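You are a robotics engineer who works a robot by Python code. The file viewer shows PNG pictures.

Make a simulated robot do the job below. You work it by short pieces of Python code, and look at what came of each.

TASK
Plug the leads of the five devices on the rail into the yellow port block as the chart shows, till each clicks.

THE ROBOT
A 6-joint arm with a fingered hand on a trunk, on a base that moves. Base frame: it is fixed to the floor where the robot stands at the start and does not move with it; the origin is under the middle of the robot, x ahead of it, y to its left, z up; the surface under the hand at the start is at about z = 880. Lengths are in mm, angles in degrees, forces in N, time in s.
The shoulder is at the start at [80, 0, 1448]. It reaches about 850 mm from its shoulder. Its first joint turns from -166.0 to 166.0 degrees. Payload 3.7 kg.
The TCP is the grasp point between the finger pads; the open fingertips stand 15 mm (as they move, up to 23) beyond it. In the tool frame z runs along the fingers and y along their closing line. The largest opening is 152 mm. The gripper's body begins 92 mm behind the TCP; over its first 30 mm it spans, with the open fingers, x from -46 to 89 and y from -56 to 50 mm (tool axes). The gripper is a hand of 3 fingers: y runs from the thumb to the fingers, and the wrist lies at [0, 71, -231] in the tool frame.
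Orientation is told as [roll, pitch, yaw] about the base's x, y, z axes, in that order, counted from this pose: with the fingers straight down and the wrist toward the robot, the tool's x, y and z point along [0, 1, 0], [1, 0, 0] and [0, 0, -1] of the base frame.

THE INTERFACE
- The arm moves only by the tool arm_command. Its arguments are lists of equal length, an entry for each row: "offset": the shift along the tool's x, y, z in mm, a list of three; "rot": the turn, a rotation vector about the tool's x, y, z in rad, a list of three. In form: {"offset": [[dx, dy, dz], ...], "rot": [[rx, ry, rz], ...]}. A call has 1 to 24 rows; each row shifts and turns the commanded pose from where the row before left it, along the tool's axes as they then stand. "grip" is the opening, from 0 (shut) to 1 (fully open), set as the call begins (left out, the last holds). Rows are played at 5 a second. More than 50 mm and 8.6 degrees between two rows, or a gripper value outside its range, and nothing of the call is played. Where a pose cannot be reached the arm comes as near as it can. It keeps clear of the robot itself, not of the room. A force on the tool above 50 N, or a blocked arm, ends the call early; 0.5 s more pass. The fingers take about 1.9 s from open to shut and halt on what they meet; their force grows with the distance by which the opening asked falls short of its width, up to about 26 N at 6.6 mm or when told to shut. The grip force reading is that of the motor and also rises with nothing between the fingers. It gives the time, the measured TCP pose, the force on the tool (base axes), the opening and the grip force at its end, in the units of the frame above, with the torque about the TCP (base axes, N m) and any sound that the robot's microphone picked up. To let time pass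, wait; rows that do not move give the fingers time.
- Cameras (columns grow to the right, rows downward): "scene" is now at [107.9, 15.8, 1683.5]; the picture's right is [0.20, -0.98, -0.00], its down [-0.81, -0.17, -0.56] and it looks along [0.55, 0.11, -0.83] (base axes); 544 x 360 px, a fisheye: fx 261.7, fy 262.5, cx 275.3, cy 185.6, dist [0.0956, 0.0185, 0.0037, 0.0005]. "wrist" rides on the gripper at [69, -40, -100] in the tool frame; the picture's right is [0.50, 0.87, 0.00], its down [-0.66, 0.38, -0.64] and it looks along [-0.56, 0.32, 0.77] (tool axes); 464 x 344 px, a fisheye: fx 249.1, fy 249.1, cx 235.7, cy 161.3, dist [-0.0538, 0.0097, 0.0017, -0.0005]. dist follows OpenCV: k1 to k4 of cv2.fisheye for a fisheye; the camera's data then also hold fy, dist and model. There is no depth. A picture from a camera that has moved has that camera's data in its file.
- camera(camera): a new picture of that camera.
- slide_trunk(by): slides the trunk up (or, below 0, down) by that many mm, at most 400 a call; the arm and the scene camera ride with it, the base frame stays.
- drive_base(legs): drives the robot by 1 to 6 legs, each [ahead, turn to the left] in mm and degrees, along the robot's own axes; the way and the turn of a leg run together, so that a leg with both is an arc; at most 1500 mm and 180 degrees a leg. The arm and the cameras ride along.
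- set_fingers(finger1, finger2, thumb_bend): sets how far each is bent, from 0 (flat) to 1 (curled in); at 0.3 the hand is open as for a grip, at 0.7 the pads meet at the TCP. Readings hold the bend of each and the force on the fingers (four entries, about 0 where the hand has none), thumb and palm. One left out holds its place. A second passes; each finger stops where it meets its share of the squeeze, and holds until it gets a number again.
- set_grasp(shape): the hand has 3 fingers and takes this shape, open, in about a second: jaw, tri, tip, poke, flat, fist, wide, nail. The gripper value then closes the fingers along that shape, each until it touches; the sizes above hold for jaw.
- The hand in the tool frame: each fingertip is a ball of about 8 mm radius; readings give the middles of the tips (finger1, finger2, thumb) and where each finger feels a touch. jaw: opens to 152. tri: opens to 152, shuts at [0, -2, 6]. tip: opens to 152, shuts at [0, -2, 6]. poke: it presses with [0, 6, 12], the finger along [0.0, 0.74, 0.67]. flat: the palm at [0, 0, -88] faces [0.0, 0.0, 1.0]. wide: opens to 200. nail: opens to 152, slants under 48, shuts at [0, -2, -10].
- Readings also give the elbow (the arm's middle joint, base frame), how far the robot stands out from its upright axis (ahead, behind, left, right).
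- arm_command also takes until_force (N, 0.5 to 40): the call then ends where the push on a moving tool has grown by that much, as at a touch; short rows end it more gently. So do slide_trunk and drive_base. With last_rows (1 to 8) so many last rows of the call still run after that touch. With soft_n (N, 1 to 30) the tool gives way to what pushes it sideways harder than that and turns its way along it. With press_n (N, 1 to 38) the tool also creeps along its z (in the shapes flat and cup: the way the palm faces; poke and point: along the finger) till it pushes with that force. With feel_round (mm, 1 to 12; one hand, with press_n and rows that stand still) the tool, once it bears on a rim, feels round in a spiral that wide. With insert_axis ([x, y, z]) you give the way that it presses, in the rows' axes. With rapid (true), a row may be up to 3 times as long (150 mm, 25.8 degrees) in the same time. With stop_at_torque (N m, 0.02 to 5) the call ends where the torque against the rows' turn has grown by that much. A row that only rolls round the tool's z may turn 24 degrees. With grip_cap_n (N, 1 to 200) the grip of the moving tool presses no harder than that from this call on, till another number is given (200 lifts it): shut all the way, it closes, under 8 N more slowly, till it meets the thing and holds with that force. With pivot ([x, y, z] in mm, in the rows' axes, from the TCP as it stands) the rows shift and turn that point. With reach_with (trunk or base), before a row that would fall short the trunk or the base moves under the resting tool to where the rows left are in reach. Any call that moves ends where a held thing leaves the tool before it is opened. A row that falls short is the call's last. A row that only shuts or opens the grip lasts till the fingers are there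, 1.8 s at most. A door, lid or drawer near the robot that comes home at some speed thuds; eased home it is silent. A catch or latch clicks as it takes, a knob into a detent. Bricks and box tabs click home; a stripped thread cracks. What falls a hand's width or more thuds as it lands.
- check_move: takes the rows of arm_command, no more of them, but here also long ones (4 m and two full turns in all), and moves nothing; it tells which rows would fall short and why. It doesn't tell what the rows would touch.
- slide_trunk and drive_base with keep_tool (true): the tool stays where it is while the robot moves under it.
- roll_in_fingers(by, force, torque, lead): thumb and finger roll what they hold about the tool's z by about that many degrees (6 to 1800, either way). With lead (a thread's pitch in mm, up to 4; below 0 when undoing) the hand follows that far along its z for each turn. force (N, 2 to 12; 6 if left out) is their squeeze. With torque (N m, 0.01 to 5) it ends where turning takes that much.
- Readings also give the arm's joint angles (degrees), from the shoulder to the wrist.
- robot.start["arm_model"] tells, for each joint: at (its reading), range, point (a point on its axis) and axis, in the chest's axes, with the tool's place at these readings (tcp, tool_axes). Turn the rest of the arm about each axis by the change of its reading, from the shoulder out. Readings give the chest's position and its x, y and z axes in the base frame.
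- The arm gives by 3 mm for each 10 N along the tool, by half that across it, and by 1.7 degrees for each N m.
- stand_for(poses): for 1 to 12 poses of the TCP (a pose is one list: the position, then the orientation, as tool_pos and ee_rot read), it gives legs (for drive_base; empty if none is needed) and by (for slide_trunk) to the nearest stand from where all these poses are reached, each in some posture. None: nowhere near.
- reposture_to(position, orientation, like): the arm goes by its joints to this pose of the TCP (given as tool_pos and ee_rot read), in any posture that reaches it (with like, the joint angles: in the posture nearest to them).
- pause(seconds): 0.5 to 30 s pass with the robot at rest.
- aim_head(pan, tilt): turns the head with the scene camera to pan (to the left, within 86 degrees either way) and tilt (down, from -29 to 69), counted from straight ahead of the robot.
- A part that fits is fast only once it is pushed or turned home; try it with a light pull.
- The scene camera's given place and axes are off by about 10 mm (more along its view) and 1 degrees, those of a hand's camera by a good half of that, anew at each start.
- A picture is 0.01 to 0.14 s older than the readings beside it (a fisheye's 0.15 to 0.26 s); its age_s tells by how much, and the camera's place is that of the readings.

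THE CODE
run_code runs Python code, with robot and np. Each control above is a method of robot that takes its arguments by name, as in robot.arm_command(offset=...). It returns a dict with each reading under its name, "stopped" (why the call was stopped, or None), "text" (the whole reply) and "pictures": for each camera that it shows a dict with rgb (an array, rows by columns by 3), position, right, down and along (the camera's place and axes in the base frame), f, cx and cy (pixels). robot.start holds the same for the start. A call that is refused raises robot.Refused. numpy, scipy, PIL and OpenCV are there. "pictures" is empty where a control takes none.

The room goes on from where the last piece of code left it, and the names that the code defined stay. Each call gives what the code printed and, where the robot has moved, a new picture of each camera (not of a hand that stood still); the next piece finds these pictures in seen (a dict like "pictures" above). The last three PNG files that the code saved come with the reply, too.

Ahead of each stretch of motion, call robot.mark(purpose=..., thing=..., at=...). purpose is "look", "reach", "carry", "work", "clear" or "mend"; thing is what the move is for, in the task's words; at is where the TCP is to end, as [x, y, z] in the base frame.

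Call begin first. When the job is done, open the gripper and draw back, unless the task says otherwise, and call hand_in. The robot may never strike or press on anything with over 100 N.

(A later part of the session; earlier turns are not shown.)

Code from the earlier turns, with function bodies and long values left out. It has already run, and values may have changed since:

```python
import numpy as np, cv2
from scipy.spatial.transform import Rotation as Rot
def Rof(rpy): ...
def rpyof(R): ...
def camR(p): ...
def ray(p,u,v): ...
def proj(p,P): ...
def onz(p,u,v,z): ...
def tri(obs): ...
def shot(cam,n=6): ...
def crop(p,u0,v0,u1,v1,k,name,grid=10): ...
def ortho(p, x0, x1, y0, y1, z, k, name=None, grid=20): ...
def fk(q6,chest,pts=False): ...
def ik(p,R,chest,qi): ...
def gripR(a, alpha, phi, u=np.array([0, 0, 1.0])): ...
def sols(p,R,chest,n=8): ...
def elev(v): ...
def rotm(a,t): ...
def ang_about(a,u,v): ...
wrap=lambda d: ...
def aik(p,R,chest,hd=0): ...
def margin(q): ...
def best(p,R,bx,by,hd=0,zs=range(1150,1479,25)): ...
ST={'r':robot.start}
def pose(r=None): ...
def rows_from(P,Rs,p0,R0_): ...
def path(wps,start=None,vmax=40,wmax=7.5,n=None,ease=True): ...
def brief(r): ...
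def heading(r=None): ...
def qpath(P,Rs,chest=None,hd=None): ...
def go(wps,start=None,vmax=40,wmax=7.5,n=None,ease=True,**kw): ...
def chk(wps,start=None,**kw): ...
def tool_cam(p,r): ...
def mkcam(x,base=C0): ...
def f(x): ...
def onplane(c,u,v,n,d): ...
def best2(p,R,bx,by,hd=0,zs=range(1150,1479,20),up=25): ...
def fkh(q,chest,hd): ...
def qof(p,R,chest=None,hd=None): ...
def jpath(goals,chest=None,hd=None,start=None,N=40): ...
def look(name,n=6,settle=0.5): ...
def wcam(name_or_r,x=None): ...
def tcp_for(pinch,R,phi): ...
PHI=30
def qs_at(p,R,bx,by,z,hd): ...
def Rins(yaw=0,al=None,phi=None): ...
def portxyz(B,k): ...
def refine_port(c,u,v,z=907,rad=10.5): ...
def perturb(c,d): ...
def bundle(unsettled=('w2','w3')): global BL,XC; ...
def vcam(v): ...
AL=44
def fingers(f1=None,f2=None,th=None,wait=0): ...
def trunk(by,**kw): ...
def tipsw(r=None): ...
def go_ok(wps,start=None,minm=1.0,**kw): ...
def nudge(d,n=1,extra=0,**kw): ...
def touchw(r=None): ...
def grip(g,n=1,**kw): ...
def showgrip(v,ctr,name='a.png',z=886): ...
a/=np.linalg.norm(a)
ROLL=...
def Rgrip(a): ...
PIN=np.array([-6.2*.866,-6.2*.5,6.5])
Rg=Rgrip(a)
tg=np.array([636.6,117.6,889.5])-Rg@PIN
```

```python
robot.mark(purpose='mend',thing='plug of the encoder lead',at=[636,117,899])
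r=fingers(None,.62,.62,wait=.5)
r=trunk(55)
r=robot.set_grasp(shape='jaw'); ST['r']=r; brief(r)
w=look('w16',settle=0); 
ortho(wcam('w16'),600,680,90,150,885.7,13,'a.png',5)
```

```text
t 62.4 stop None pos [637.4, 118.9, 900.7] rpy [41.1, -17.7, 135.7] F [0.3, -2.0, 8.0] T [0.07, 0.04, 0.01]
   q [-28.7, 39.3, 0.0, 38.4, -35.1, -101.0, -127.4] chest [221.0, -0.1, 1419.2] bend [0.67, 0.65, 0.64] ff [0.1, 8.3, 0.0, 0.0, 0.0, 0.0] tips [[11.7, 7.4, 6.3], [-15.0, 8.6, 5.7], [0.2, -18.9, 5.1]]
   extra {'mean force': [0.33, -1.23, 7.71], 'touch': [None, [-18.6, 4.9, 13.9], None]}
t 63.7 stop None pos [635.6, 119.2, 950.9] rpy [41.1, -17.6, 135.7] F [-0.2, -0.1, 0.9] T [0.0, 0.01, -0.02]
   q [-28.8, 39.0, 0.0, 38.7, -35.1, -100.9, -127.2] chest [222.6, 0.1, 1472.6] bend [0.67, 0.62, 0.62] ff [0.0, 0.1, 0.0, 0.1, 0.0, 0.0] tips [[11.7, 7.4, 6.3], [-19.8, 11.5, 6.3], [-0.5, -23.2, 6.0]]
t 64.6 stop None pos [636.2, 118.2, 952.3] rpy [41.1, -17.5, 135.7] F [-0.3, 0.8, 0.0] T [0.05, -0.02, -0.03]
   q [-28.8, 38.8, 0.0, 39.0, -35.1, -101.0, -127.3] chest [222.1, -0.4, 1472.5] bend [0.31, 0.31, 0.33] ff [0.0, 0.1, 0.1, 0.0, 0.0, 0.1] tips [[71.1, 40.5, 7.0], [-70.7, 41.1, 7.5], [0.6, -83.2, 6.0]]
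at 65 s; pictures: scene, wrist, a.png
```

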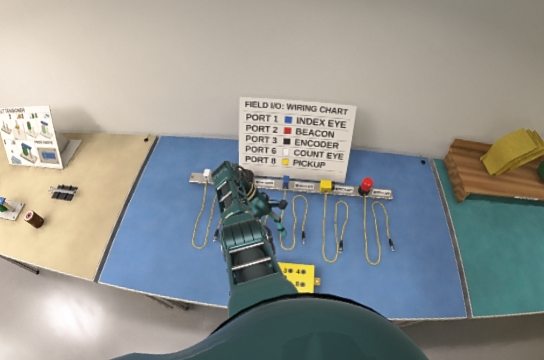

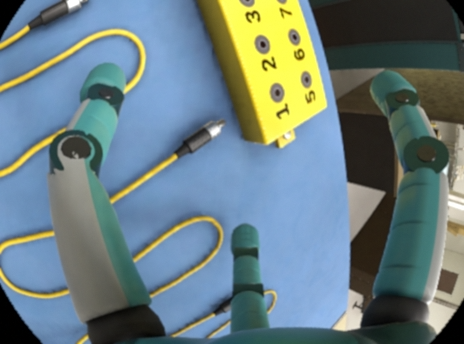

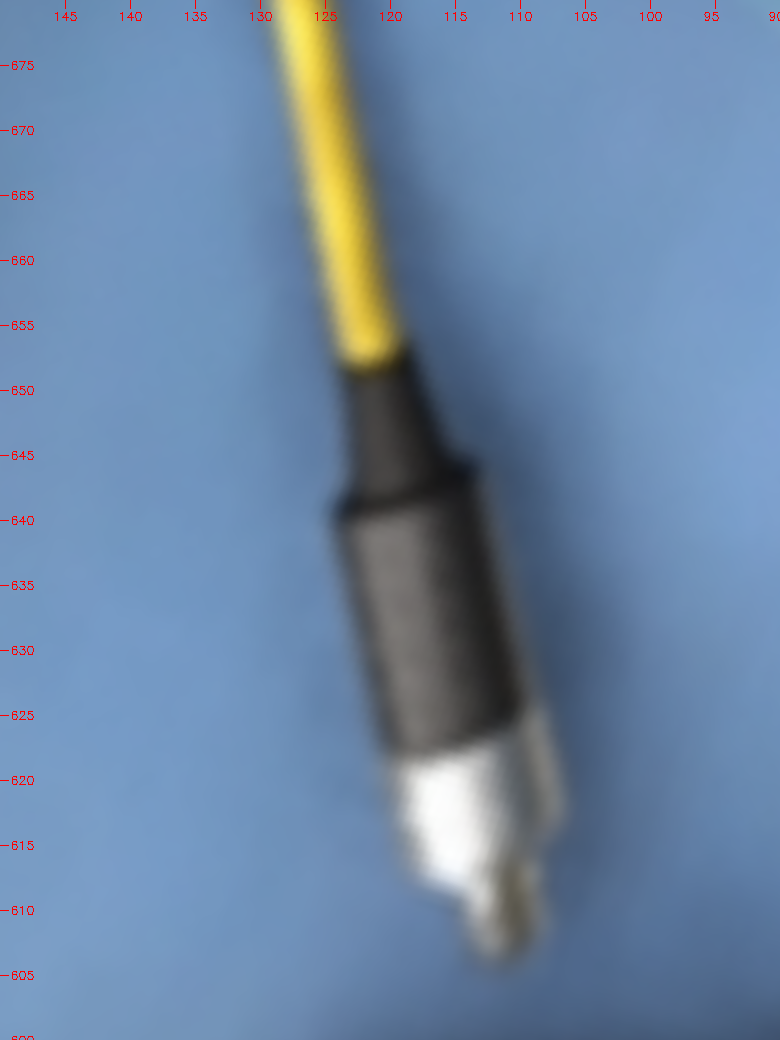

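```python
a=np.array([606.5-653,111-121.3,0]);a/=np.linalg.norm(a)
Rg=Rgrip(a); tg=np.array([636.2,117.3,889.5])-Rg@PIN; print(tg)
r=go_ok([(tg+[0,0,54],Rg)],n=9,grip=17/152)
r=trunk(-47)
w=look('w17',settle=0.5); brief(ST['r']); print(ST['r']['opening']); showgrip('w17',[640,120],z=885.7); print(tipsw())
```

```text
[636.15 117.77 898.47]
t 67.0 stop None pos [636.3, 118.7, 952.7] rpy [41.3, -17.6, 124.8] F [1.0, -0.2, -0.4] T [-0.01, 0.04, -0.02]
   q [-25.7, 42.7, 0.0, 31.2, -31.6, -102.0, -118.6] chest [222.2, -0.3, 1472.5] bend [0.65, 0.65, 0.63] ff [0.0, 0.0, 0.0, 0.0, 0.0, 0.1] tips [[15.1, 9.3, 6.7], [-15.1, 9.1, 6.5], [-0.7, -21.6, 5.6]]
   extra {"joints allow a turn about the tool's z of": [0.0, -50.0]}
t 68.2 stop None pos [635.8, 118.1, 906.3] rpy [41.3, -17.6, 124.8] F [-0.2, 0.6, -0.7] T [-0.02, 0.04, 0.04]
   q [-25.6, 43.1, 0.0, 30.1, -31.5, -101.3, -118.3] chest [221.8, -0.0, 1426.8] bend [0.66, 0.66, 0.66] ff [0.0, 0.0, 0.0, 0.0, 0.0, 0.0] tips [[13.6, 8.2, 7.0], [-13.8, 7.6, 6.3], [-0.4, -16.6, 5.0]]
t 68.7 stop None pos [636.2, 118.2, 905.9] rpy [41.3, -17.6, 124.8] F [0.6, 0.7, 0.5] T [0.0, -0.01, -0.02]
   q [-25.6, 43.1, 0.0, 29.9, -31.5, -101.2, -118.3] chest [222.2, 0.1, 1426.8] bend [0.66, 0.66, 0.66] ff [0.0, 0.1, 0.0, 0.0, 0.0, 0.0] tips [[13.6, 8.2, 7.0], [-14.7, 8.4, 6.1], [-0.4, -16.6, 5.0]]
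   extra {'mean force': [-0.38, 0.2, 0.58]}
16.0
[[620.2  115.23 911.92]
 [634.93 132.33 894.82]
 [642.07 104.49 897.05]]
at 69 s; pictures: scene, wrist, a.png
```

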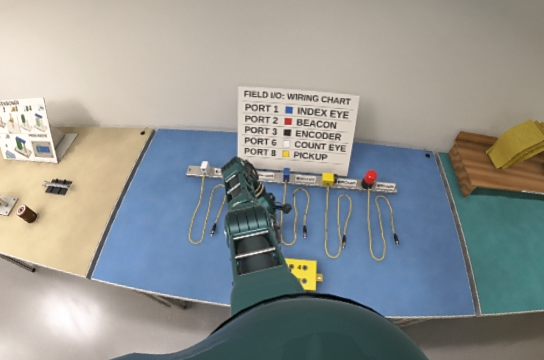

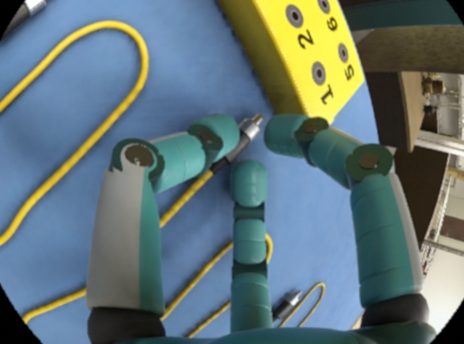

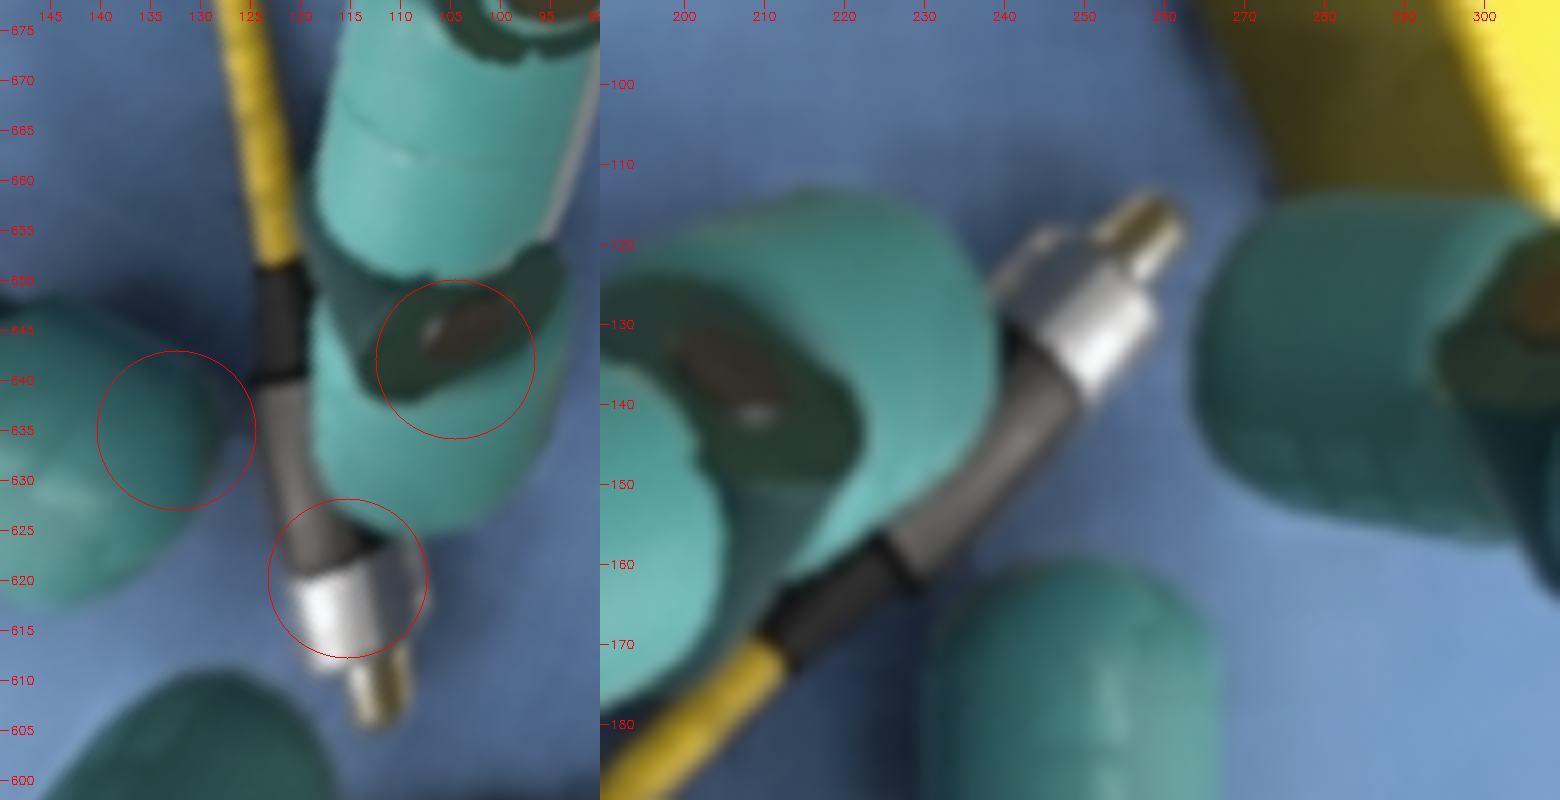

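```python
r=nudge([-2.2,-.2,-8],n=4,extra=2); print(tipsw(),touchw())
r=grip(0,n=6,grip_cap_n=6); print(tipsw(),touchw())
w=look('w18',settle=0); showgrip('w18',[640,120],z=885.7)
```

```text
t 69.9 stop None pos [632.8, 119.0, 899.5] rpy [41.4, -17.6, 124.8] F [-0.1, -0.5, 6.0] T [0.02, 0.02, -0.03]
   q [-25.7, 44.0, 0.0, 26.6, -31.3, -99.2, -117.0] chest [221.5, -0.2, 1426.9] bend [0.66, 0.66, 0.66] ff [0.0, 3.2, 0.0, 0.1, 3.2, 0.1] tips [[13.6, 8.2, 7.0], [-14.3, 7.7, 5.3], [-0.4, -16.6, 5.0]]
   extra {'mean force': [-0.47, -0.03, 5.9], 'touch': [None, [-20.7, 5.6, 11.9], [-5.7, -17.8, 16.9]], "joints allow a turn about the tool's z of": [0.0, -50.0]}
[[616.81 116.02 905.55]
 [632.22 132.48 889.02]
 [638.67 105.29 890.65]] [None, array([632.1, 133.4, 879.6]), array([634. , 105.2, 878.4])]
t 71.3 stop None pos [633.9, 116.8, 899.4] rpy [41.2, -17.7, 124.8] F [0.1, -0.2, 5.0] T [-0.02, 0.01, 0.0]
   q [-25.7, 44.3, 0.0, 25.9, -31.2, -98.8, -116.7] chest [221.9, -0.0, 1426.8] bend [0.72, 0.67, 0.68] ff [4.4, 6.9, 0.0, 0.1, 7.1, 0.0] tips [[5.3, 2.5, 4.0], [-11.3, 6.2, 5.3], [-0.2, -11.8, 6.2]]
   extra {'mean force': [-0.01, 0.18, 5.13], 'touch': [[1.3, 2.5, 13.2], [-10.4, 0.5, 7.8], [-3.8, -7.6, 8.2]], "joints allow a turn about the tool's z of": [0.0, -50.0]}
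opening 5.8 force 6.1
[[627.19 114.86 900.62]
 [632.66 127.36 890.4 ]
 [636.25 106.52 891.24]] [array([623. , 115.5, 891.5]), array([633.6, 121.9, 887.4]), array([634.4, 111.6, 888.8])]
at 71 s; pictures: scene, wrist, a.png
```

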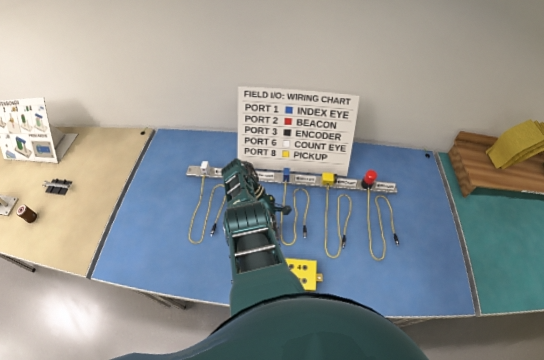

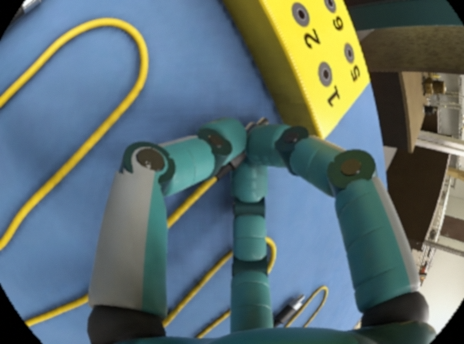

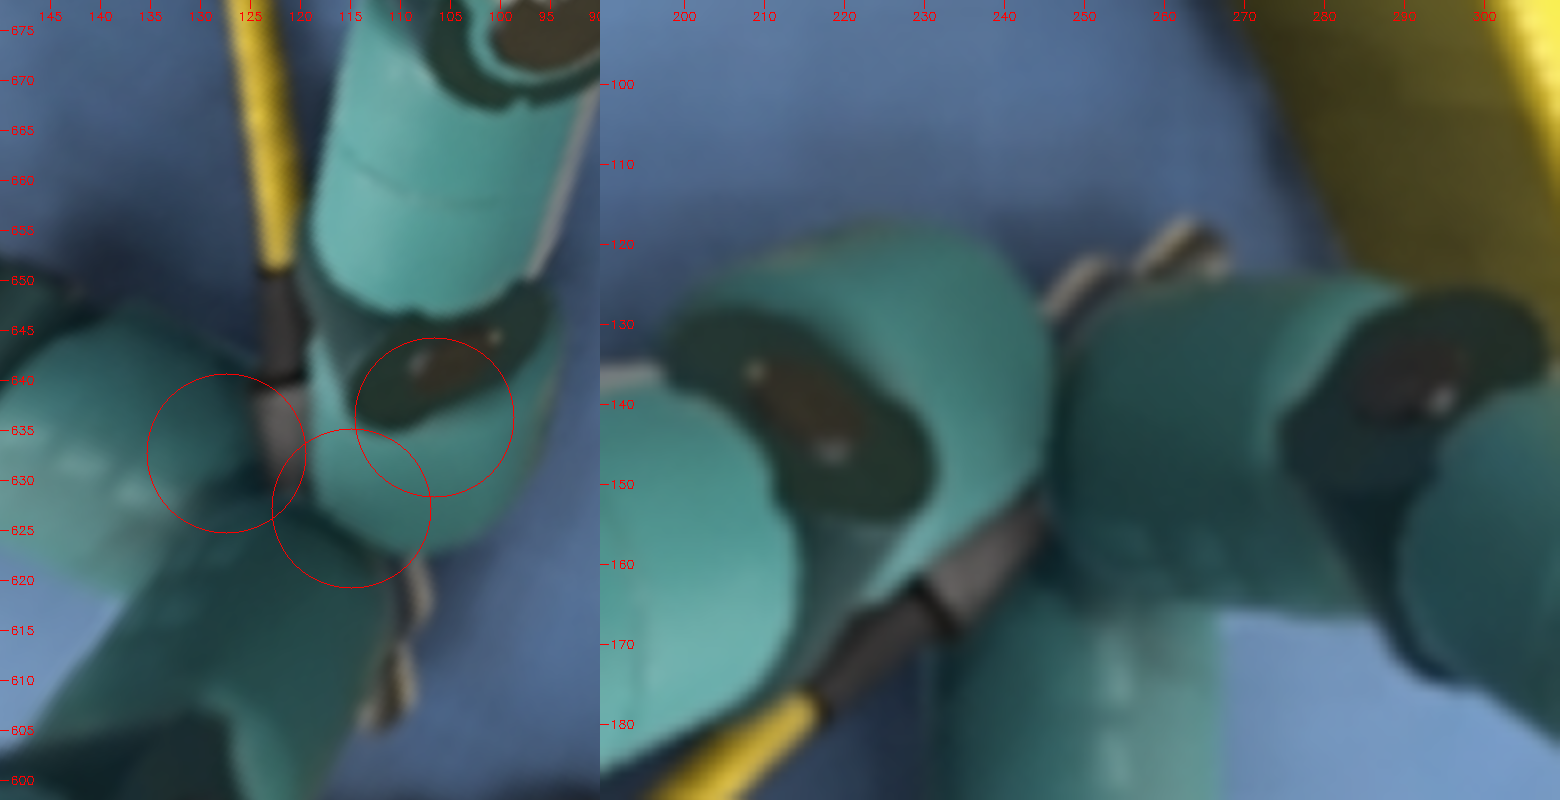

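```python
r=fingers(.69,None,None,wait=.5); print(tipsw(),touchw())
```

```text
t 72.7 stop None pos [633.9, 116.6, 899.1] rpy [41.2, -17.6, 124.7] F [0.1, 0.1, 3.3] T [-0.01, -0.02, -0.02]
   q [-25.7, 44.2, 0.0, 26.0, -31.2, -98.8, -116.7] chest [221.9, -0.1, 1426.8] bend [0.69, 0.67, 0.68] ff [0.1, 8.8, 0.0, 0.0, 6.6, 0.1] tips [[9.7, 4.6, 6.1], [-11.3, 6.2, 6.9], [-0.2, -11.8, 6.2]]
   extra {'mean force': [0.34, -0.31, 4.37], 'touch': [None, [-11.5, 2.9, 9.3], [-4.3, -7.8, 7.3]]}
[[622.41 113.32 902.21]
 [631.61 126.85 888.93]
 [636.24 106.31 890.96]] [None, array([631.9, 123.9, 886.1]), array([635.4, 111.7, 888.8])]
at 73 s; pictures: scene, wrist
```

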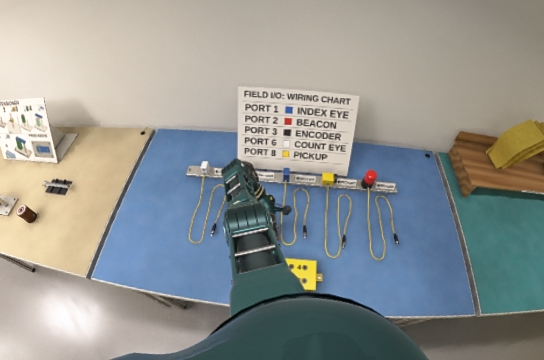

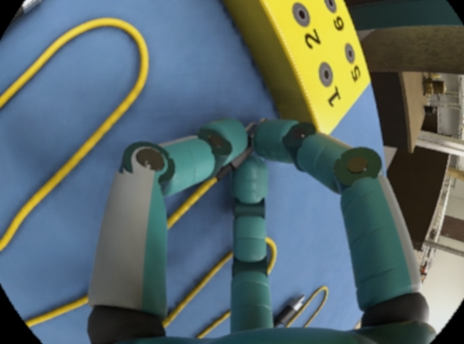

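```python
robot.mark(purpose='carry',thing='plug of the encoder lead',at=[577,19,936])
r=nudge([0,0,18],n=6,extra=2); print(tipsw(),touchw())
w=look('w19',settle=1.0); brief(ST['r']); print(tipsw(),touchw()); showgrip('w19',[640,120],z=900)
```

```text
t 74.4 stop None pos [633.4, 116.7, 915.4] rpy [41.2, -17.5, 124.8] F [-0.7, 0.0, 0.3] T [-0.01, 0.01, -0.03]
   q [-25.8, 40.4, 0.0, 37.8, -32.1, -105.6, -121.0] chest [222.9, 1.0, 1427.9] bend [0.69, 0.66, 0.68] ff [0.0, 4.0, 0.0, 0.0, 3.6, 0.1] tips [[9.7, 4.6, 6.1], [-13.1, 9.1, 6.8], [0.6, -11.3, 5.2]]
   extra {'mean force': [-0.13, -0.2, 0.16], 'touch': [None, [-11.2, 1.8, 8.6], [-5.5, -6.6, 7.5]], "joints allow a turn about the tool's z of": [10.0, -50.0]}
[[621.91 113.4  918.5 ]
 [630.5  130.29 905.03]
 [635.76 106.51 908.65]] [None, array([632.3, 123.1, 902.7]), array([634.7, 113.4, 904.6])]
t 75.4 stop None pos [633.5, 116.8, 915.5] rpy [41.2, -17.5, 124.8] F [0.2, 0.5, -0.6] T [-0.03, 0.0, 0.01]
   q [-25.8, 40.4, 0.0, 37.7, -32.1, -105.6, -120.9] chest [222.9, 0.9, 1427.9] bend [0.69, 0.66, 0.68] ff [0.1, 3.9, 0.0, 0.0, 3.7, 0.1] tips [[9.7, 4.6, 6.1], [-13.1, 9.1, 6.8], [0.6, -11.3, 5.2]]
   extra {'mean force': [-0.05, -0.03, -0.11], 'touch': [None, [-10.8, 2.0, 7.5], [-4.5, -6.7, 7.9]]}
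[[622.01 113.5  918.6 ]
 [630.6  130.39 905.13]
 [635.86 106.61 908.75]] [None, array([632.8, 123.3, 903.9]), array([634.1, 112.7, 905. ])]
at 75 s; pictures: scene, wrist, a.png
```

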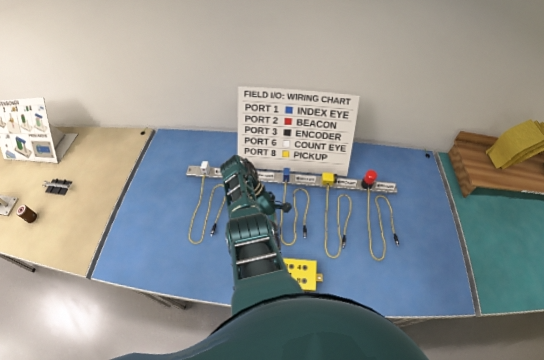

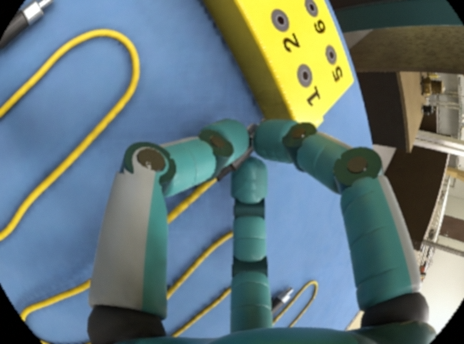

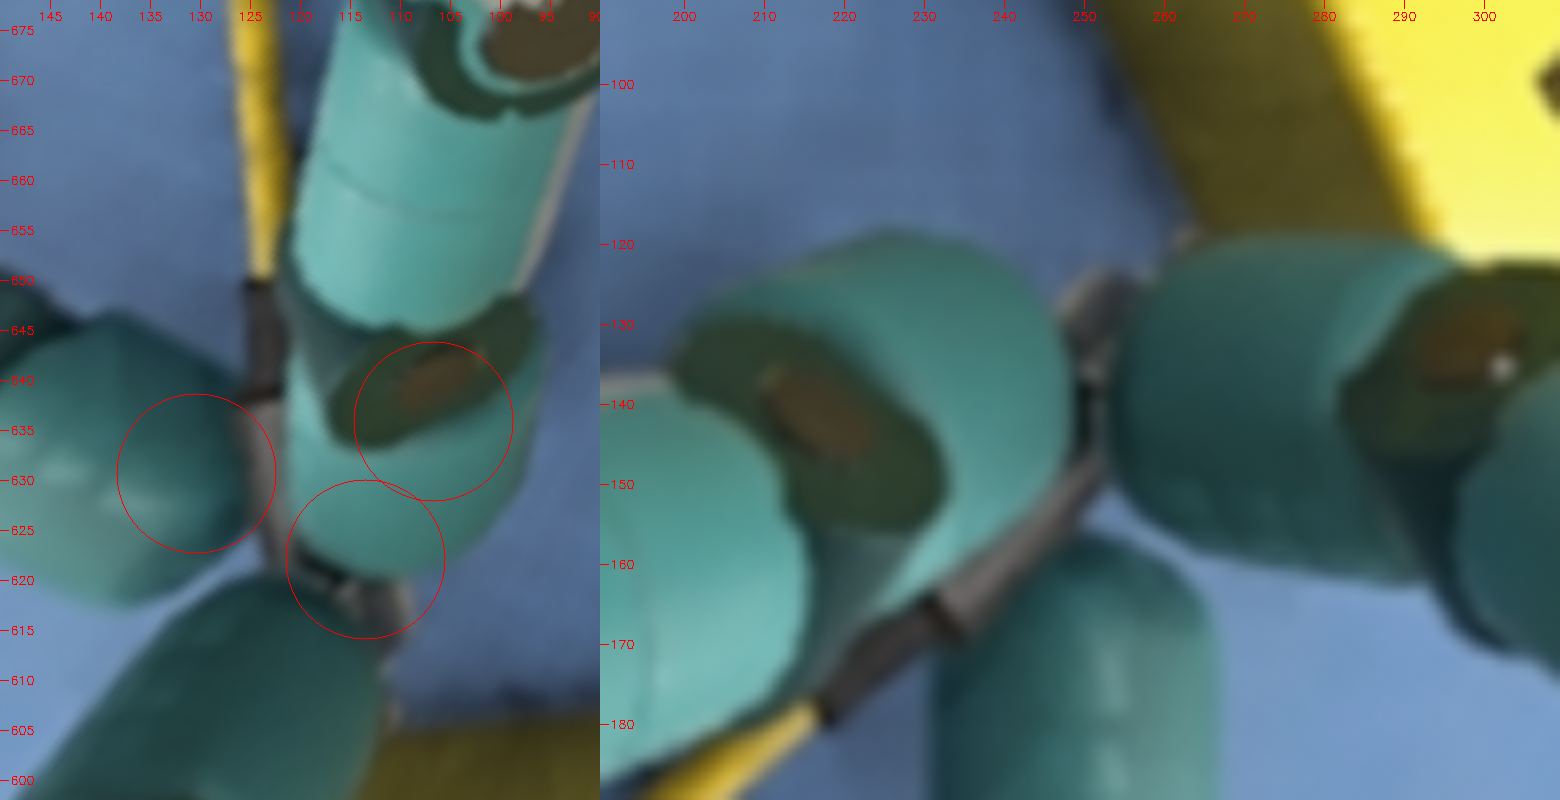

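```python
r=fingers(.65,None,None,wait=.5); print(tipsw(),touchw())
w=look('w20',settle=0); crop(w,200,95,300,195,11,'a.png',5)
```

```text
t 76.8 stop None pos [633.5, 116.8, 915.4] rpy [41.3, -17.6, 124.8] F [-0.5, 0.9, 0.1] T [0.0, 0.0, -0.01]
   q [-25.8, 40.4, 0.0, 37.7, -32.1, -105.6, -120.9] chest [222.9, 1.0, 1427.9] bend [0.67, 0.65, 0.68] ff [0.1, 3.4, 0.1, 0.0, 3.1, 0.0] tips [[12.1, 6.2, 6.6], [-14.7, 7.9, 8.2], [0.2, -9.7, 4.9]]
   extra {'mean force': [0.02, 0.53, -0.34], 'touch': [None, [-10.5, 2.4, 9.3], [-5.2, -7.6, 8.4]]}
[[619.61 113.23 920.16]
 [631.09 130.14 902.67]
 [635.39 108.16 909.08]] [None, array([631.2, 123.1, 902.9]), array([634.6, 112.3, 903.8])]
at 77 s; pictures: scene, wrist, a.png
```

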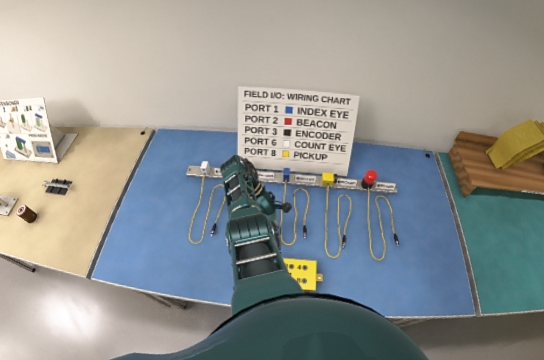

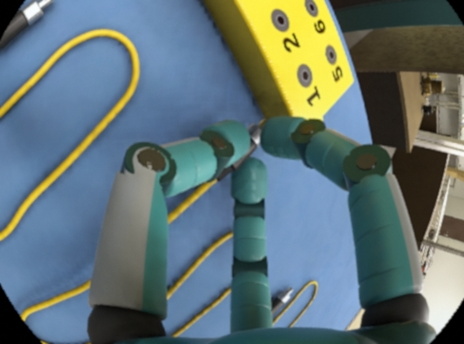

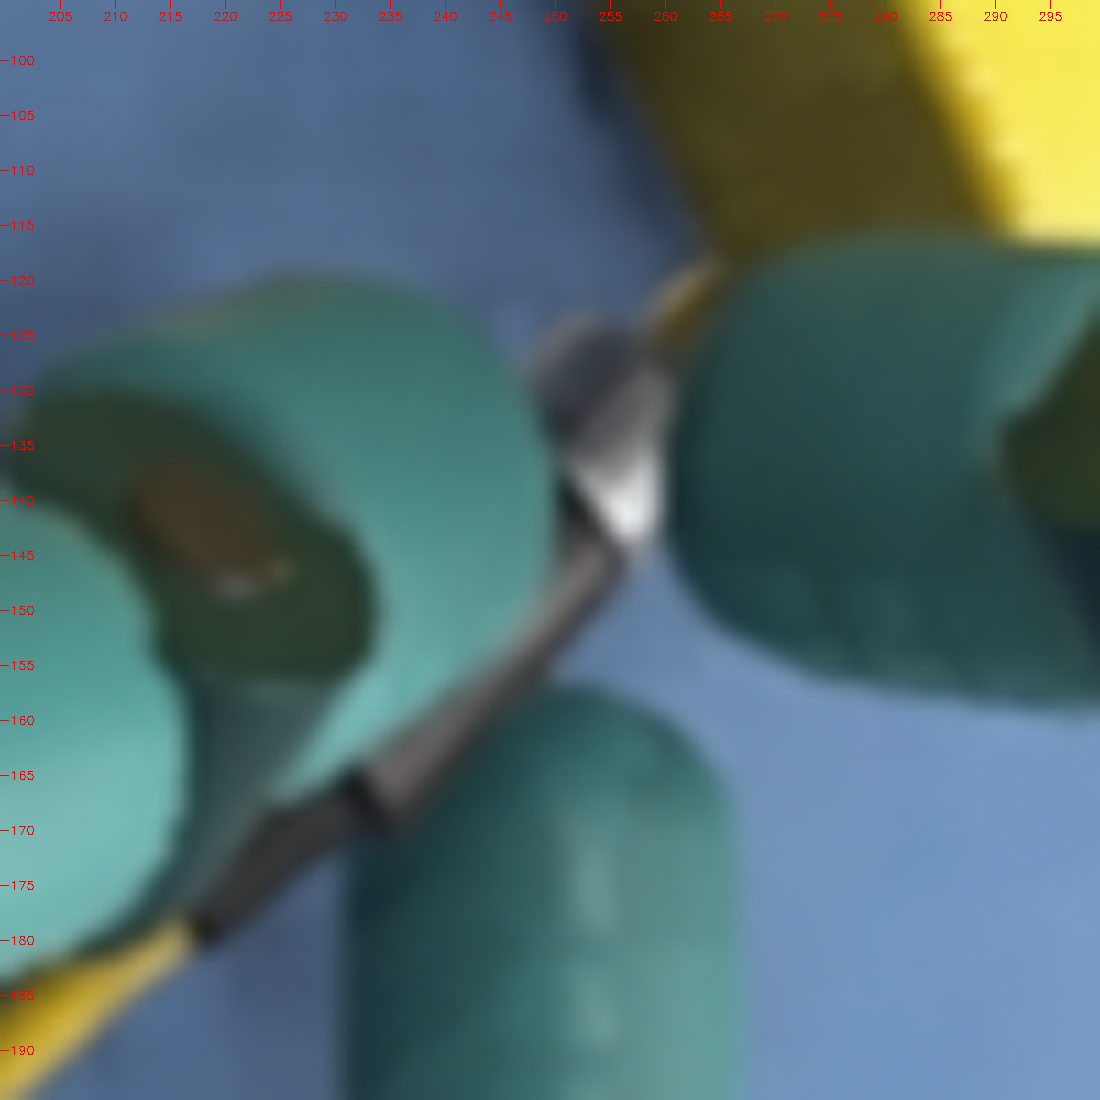

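```python
r=fingers(.625,.68,.685,wait=.5); print(tipsw(),touchw())
w=look('w20',settle=0); crop(w,200,95,300,195,11,'a.png',5)
```

```text
t 78.6 stop None pos [633.5, 116.8, 915.5] rpy [41.3, -17.6, 124.8] F [-0.6, 0.6, 0.3] T [0.01, -0.02, -0.04]
   q [-25.8, 40.4, 0.0, 37.7, -32.1, -105.6, -120.9] chest [222.8, 0.9, 1427.9] bend [0.62, 0.69, 0.68] ff [0.1, 0.0, 0.1, 0.0, 0.0, 0.1] tips [[19.7, 11.6, 6.3], [-9.9, 5.5, 5.2], [0.0, -10.5, 5.5]]
   extra {'mean force': [-0.14, -0.1, 0.22]}
[[613.05 113.01 926.89]
 [632.   125.98 907.21]
 [635.52 107.54 908.39]] []
at 79 s; pictures: scene, wrist, a.png
```

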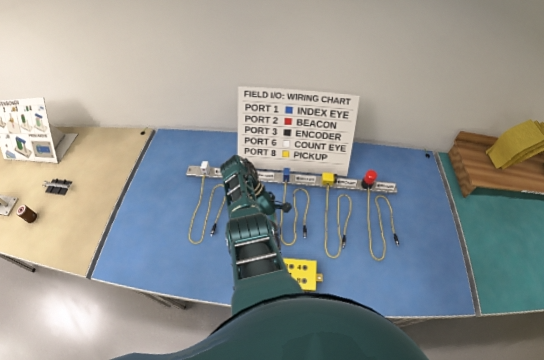

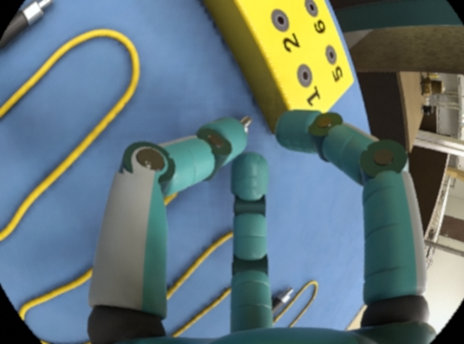

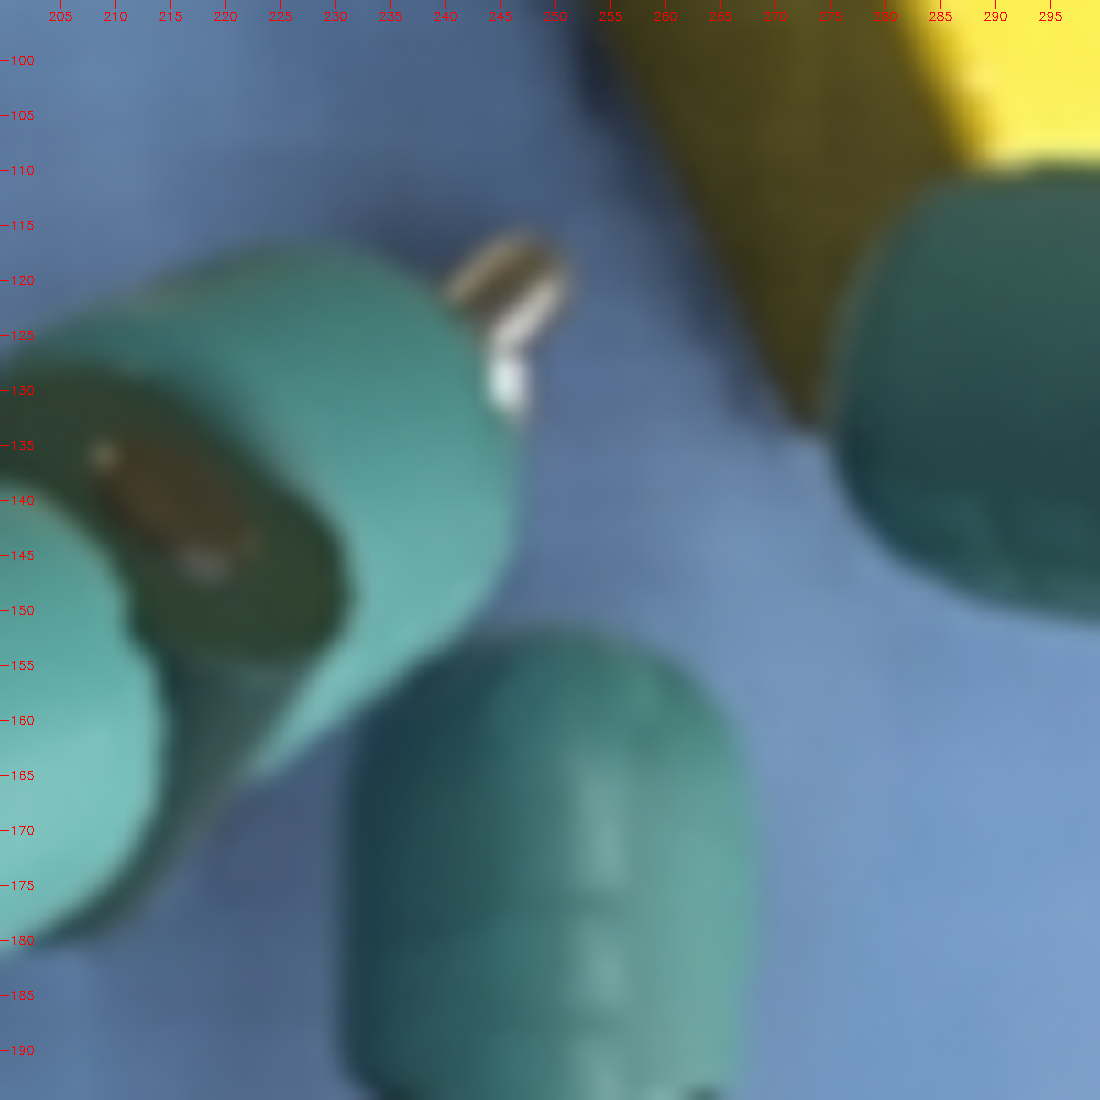

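```python
robot.mark(purpose='mend',thing='plug of the encoder lead',at=[633,117,899])
r=nudge([0,0,-7],n=4,extra=2,grip=19/152)
w=look('w21',settle=0.5); brief(ST['r']); print(ST['r']['opening']); showgrip('w21',[640,120],z=885.7); print(tipsw())
```

```text
t 79.8 stop None pos [634.5, 120.1, 909.1] rpy [41.3, -17.6, 124.8] F [-0.1, 0.2, 0.2] T [0.01, -0.04, 0.0]
   q [-25.8, 41.6, 0.0, 33.9, -31.7, -103.3, -119.5] chest [222.9, 1.0, 1427.9] bend [0.65, 0.65, 0.65] ff [0.0, 0.0, 0.0, 0.0, 0.0, 0.0] tips [[14.5, 8.4, 6.1], [-15.1, 9.4, 5.5], [-0.3, -18.3, 6.2]]
   extra {'mean force': [-0.07, 0.0, 0.03], "joints allow a turn about the tool's z of": [10.0, -50.0]}
t 80.3 stop None pos [634.4, 120.0, 909.0] rpy [41.2, -17.4, 124.8] F [-0.1, -0.4, 0.0] T [-0.02, 0.04, 0.0]
   q [-25.8, 41.5, 0.0, 34.0, -31.7, -103.4, -119.5] chest [222.9, 1.0, 1427.9] bend [0.65, 0.65, 0.65] ff [0.1, 0.0, 0.0, 0.1, 0.0, 0.0] tips [[14.5, 8.4, 6.1], [-15.1, 9.4, 5.5], [-0.3, -18.3, 6.2]]
   extra {'mean force': [0.13, 0.18, -0.27]}
18.6
[[618.41 116.84 916.25]
 [633.23 135.24 898.37]
 [640.37 104.65 898.89]]
at 80 s; pictures: scene, wrist, a.png
```

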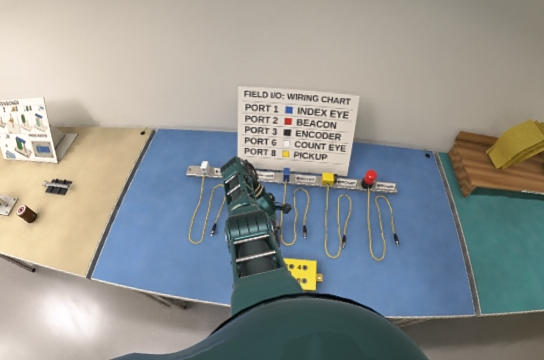

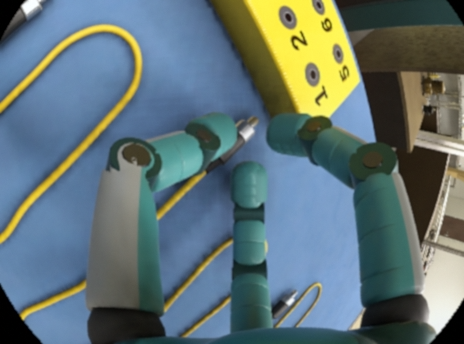

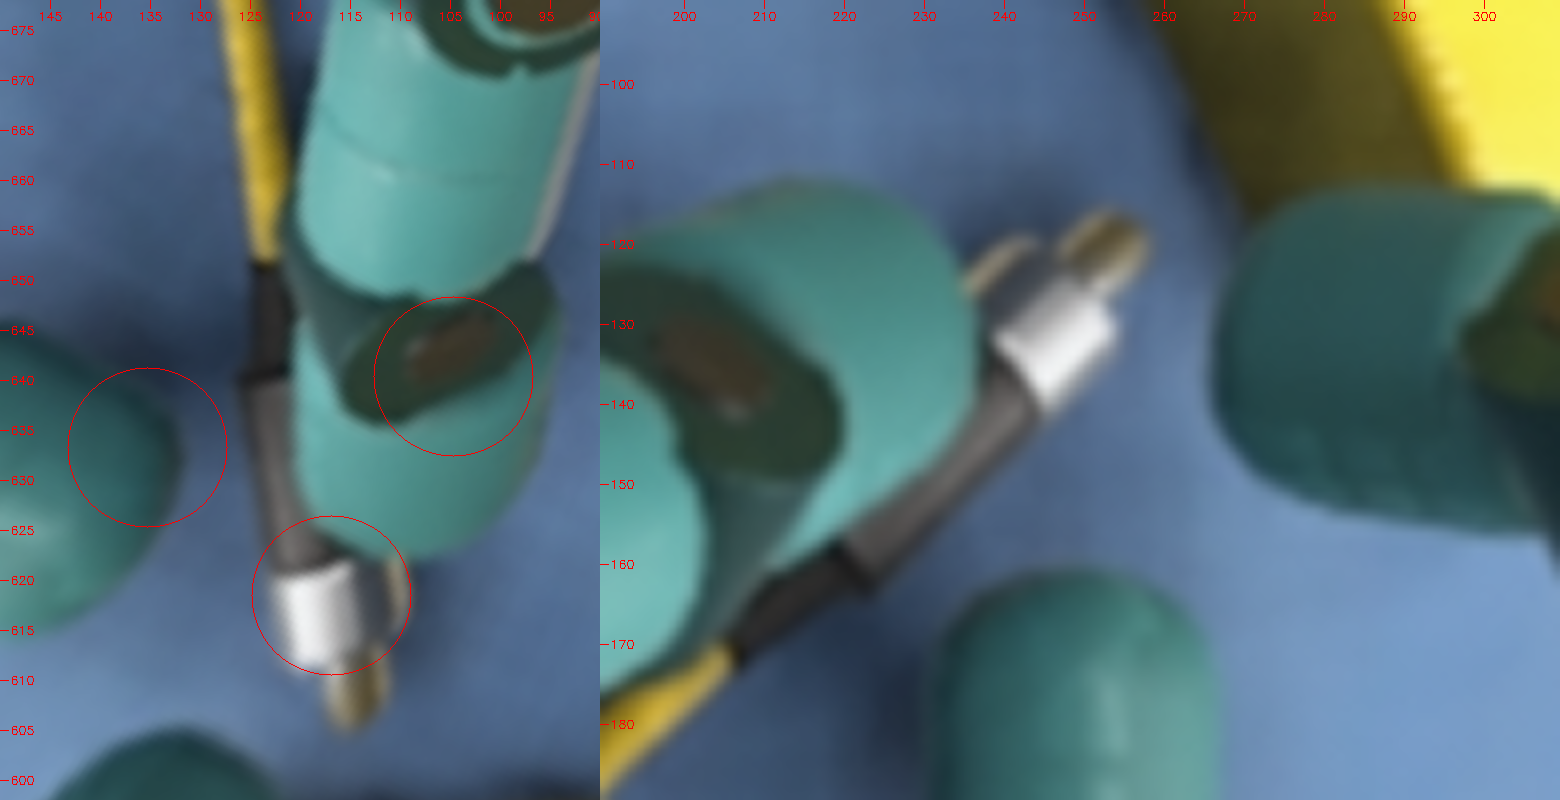

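```python
a=np.array([605-652,114.7-122.6,0]);a/=np.linalg.norm(a); Rg=Rgrip(a)
p,_=pose()
r=go_ok([(p+[1,.1,-5],Rg),(p+[1,.1,-12],Rg)],n=6,ease=False); print(tipsw(),touchw())
r=grip(5/152,n=6,grip_cap_n=8); print(tipsw(),touchw())
w=look('w22',settle=0); showgrip('w22',[640,120],z=885.7)
```

```text
Traceback (most recent call last):
  File "code57", line 4, in <module>
    r=go_ok([(p+[1,.1,-5],Rg),(p+[1,.1,-12],Rg)],n=6,ease=False); print(tipsw(),touchw())
  File "code29", line 5, in go_ok
    q=qof(p,R); assert q is not None and margin(q)>minm and q[2]>16, (p,q)
                       ^^^^^^^^^^^^^^^^^^^^^^^^^^^^^^^^^^^^^^^^^^^^
AssertionError: (array([635.4, 120.1, 897. ]), None)
at 80 s; pictures: none, as the robot has not moved
```

```python
trunk(-7)
p,_=pose(); tz=897.2; print(qof([p[0]+1,p[1],tz],Rg))
r=go_ok([([635.4,120.1,p[2]],Rg),([635.4,120.1,tz],Rg)],n=5,ease=False); r=robot.pause(seconds=.5); ST['r']=r; brief(r); print(tipsw(),touchw())
```

```text
t 81.2 stop None pos [634.3, 119.0, 902.6] rpy [41.1, -17.5, 124.8] F [-0.5, -0.2, 0.0] T [0.01, 0.0, -0.02]
   q [-25.8, 41.1, 0.0, 35.3, -31.8, -104.1, -119.9] chest [222.0, -0.0, 1419.4] bend [0.65, 0.65, 0.65] ff [0.0, 0.1, 0.0, 0.0, 0.0, 0.0] tips [[14.5, 8.4, 6.1], [-15.1, 9.4, 5.5], [-0.3, -18.3, 6.2]]
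[ -24.81   44.45   27.07  -30.29 -100.92 -115.52]
t 82.5 stop None pos [634.6, 119.4, 900.4] rpy [41.3, -17.5, 121.8] F [0.7, -1.2, 8.3] T [-0.03, 0.02, 0.01]
   q [-24.9, 44.0, 0.0, 28.5, -30.5, -101.9, -116.1] chest [221.3, -0.4, 1418.6] bend [0.65, 0.65, 0.65] ff [0.0, 3.3, 0.0, 0.0, 4.9, 0.1] tips [[14.5, 8.4, 6.1], [-15.1, 9.4, 5.5], [-0.3, -18.3, 6.2]]
   extra {'touch': [None, [-21.4, 7.2, 11.1], [-4.9, -19.5, 16.3]], "joints allow a turn about the tool's z of": [0.0, -60.0]}
t 83.0 stop None pos [634.6, 119.4, 900.3] rpy [41.3, -17.5, 121.8] F [-0.9, -1.1, 8.1] T [-0.05, 0.01, -0.02]
   q [-24.9, 44.0, 0.0, 28.5, -30.5, -102.0, -116.1] chest [221.3, -0.4, 1418.4] bend [0.65, 0.66, 0.65] ff [0.1, 3.9, 0.0, 0.1, 5.3, 0.0] tips [[14.5, 8.4, 6.1], [-15.1, 9.4, 5.5], [-0.3, -18.3, 6.2]]
   extra {'mean force': [-1.1, -0.49, 9.04], 'touch': [None, [-22.1, 6.5, 11.7], [-4.7, -18.9, 15.8]]}
[[618.49 117.07 907.58]
 [634.2  134.69 889.68]
 [639.74 103.77 890.17]] [None, array([635.2, 135.3, 880. ]), array([635.9, 104.3, 880.3])]
at 83 s; pictures: scene, wrist
```

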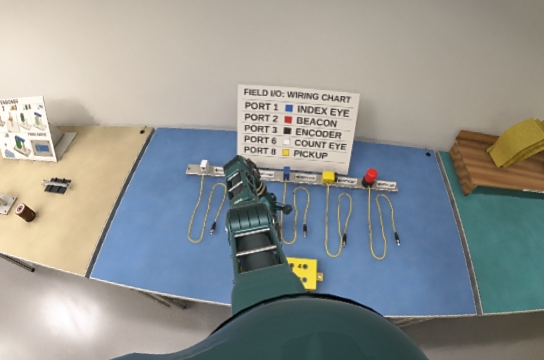

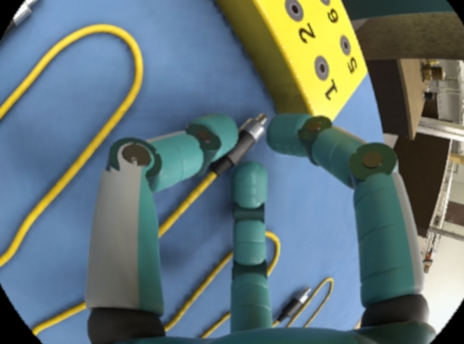

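```python
w=look('w22a',settle=0)
r=grip(5/152,n=6,grip_cap_n=8); print(tipsw(),touchw())
w=look('w22',settle=0); showgrip('w22',[640,120],z=885.7)
```

```text
t 84.3 stop None pos [634.6, 119.5, 897.5] rpy [41.3, -17.3, 121.9] F [0.6, -0.1, 4.4] T [-0.02, -0.03, -0.01]
   q [-24.9, 44.0, 0.0, 28.2, -30.5, -101.6, -115.9] chest [222.9, -0.2, 1419.1] bend [0.73, 0.68, 0.67] ff [3.3, 7.0, 0.0, 0.0, 8.4, 0.0] tips [[3.9, 2.8, 1.1], [-11.2, 5.7, 4.4], [-0.2, -13.0, 4.8]]
   extra {'mean force': [0.46, -0.65, 5.97], 'touch': [[0.8, 1.3, 10.0], [-8.9, 0.9, 6.7], [-4.3, -9.6, 7.0]], "joints allow a turn about the tool's z of": [0.0, -60.0]}
opening 12.2 force 8.2
[[630.36 119.4  900.  ]
 [634.72 129.73 888.98]
 [638.01 108.31 890.07]] [array([626.7, 118.5, 891.2]), array([634.4, 124.2, 887.4]), array([637. , 113. , 886.9])]
at 84 s; pictures: scene, wrist, a.png
```

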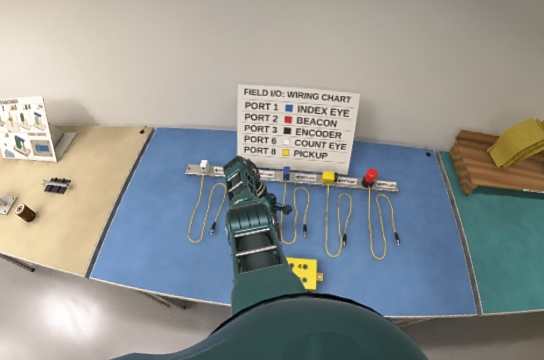

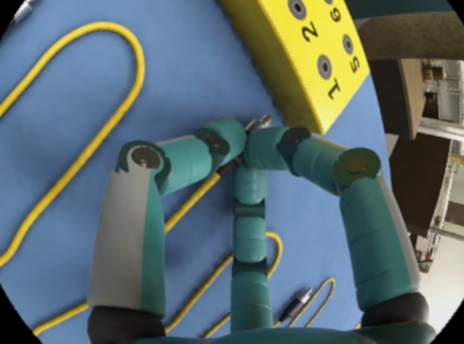

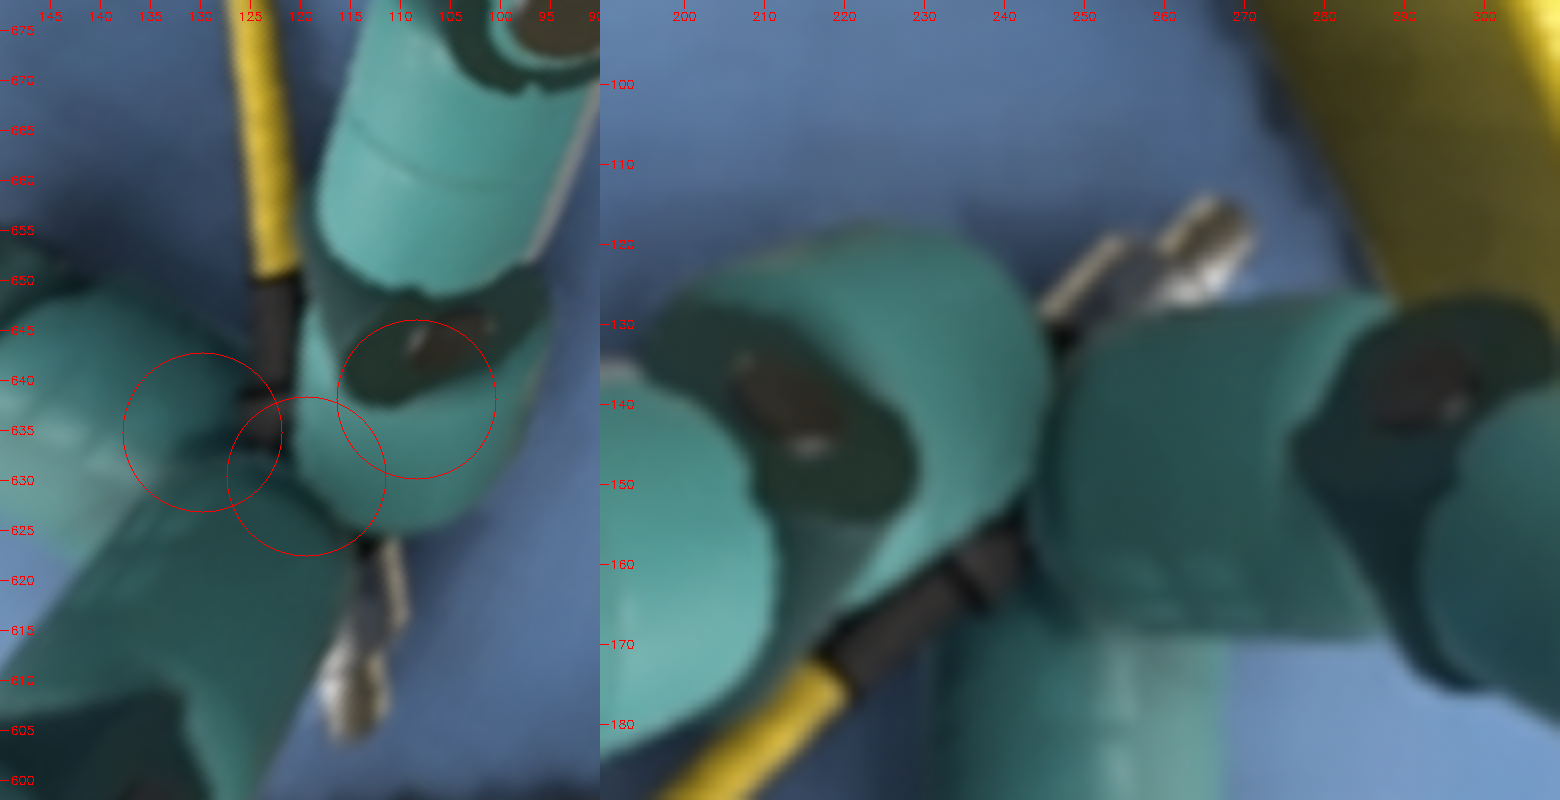

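```python
robot.mark(purpose='carry',thing='plug of the encoder lead',at=[577,19,936])
r=nudge([0,0,18],n=6,extra=2); print(tipsw(),touchw())
w=look('w23',settle=0.5); brief(ST['r']); print(tipsw(),touchw()); crop(w,200,95,300,195,11,'a.png',5)
```

```text
t 86.0 stop None pos [633.6, 118.8, 915.0] rpy [41.2, -17.5, 121.7] F [0.7, 0.8, -0.3] T [0.05, 0.02, 0.0]
   q [-25.0, 40.4, 0.0, 39.6, -31.4, -108.3, -120.0] chest [223.2, 0.1, 1419.1] bend [0.71, 0.67, 0.67] ff [0.0, 2.8, 0.0, 0.1, 2.8, 0.1] tips [[6.8, 4.1, 4.2], [-11.9, 7.0, 5.5], [0.2, -12.9, 6.0]]
   extra {'mean force': [-0.11, -0.11, 0.05], 'touch': [None, [-9.8, 0.6, 7.1], [-4.0, -8.5, 7.9]], "joints allow a turn about the tool's z of": [10.0, -60.0]}
[[625.05 117.65 917.49]
 [632.74 130.35 905.68]
 [635.88 107.3  906.94]] [None, array([633.7, 123.7, 903.9]), array([634.6, 112.9, 904.3])]
t 86.5 stop None pos [633.9, 118.8, 915.1] rpy [41.2, -17.5, 121.8] F [0.2, -0.1, -0.3] T [0.0, 0.0, 0.01]
   q [-25.0, 40.5, 0.0, 39.5, -31.4, -108.3, -120.0] chest [223.1, -0.0, 1419.1] bend [0.71, 0.67, 0.67] ff [0.0, 2.8, 0.1, 0.1, 2.8, 0.0] tips [[6.8, 4.1, 4.2], [-11.9, 7.0, 5.5], [0.2, -12.9, 6.0]]
   extra {'mean force': [0.04, -0.28, -0.29], 'touch': [None, [-9.6, 0.5, 7.1], [-4.1, -8.7, 8.1]]}
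[[625.35 117.63 917.59]
 [633.01 130.34 905.78]
 [636.2  107.3  907.04]] [None, array([634. , 123.5, 904.1]), array([635. , 112.8, 904.1])]
at 87 s; pictures: scene, wrist, a.png
```

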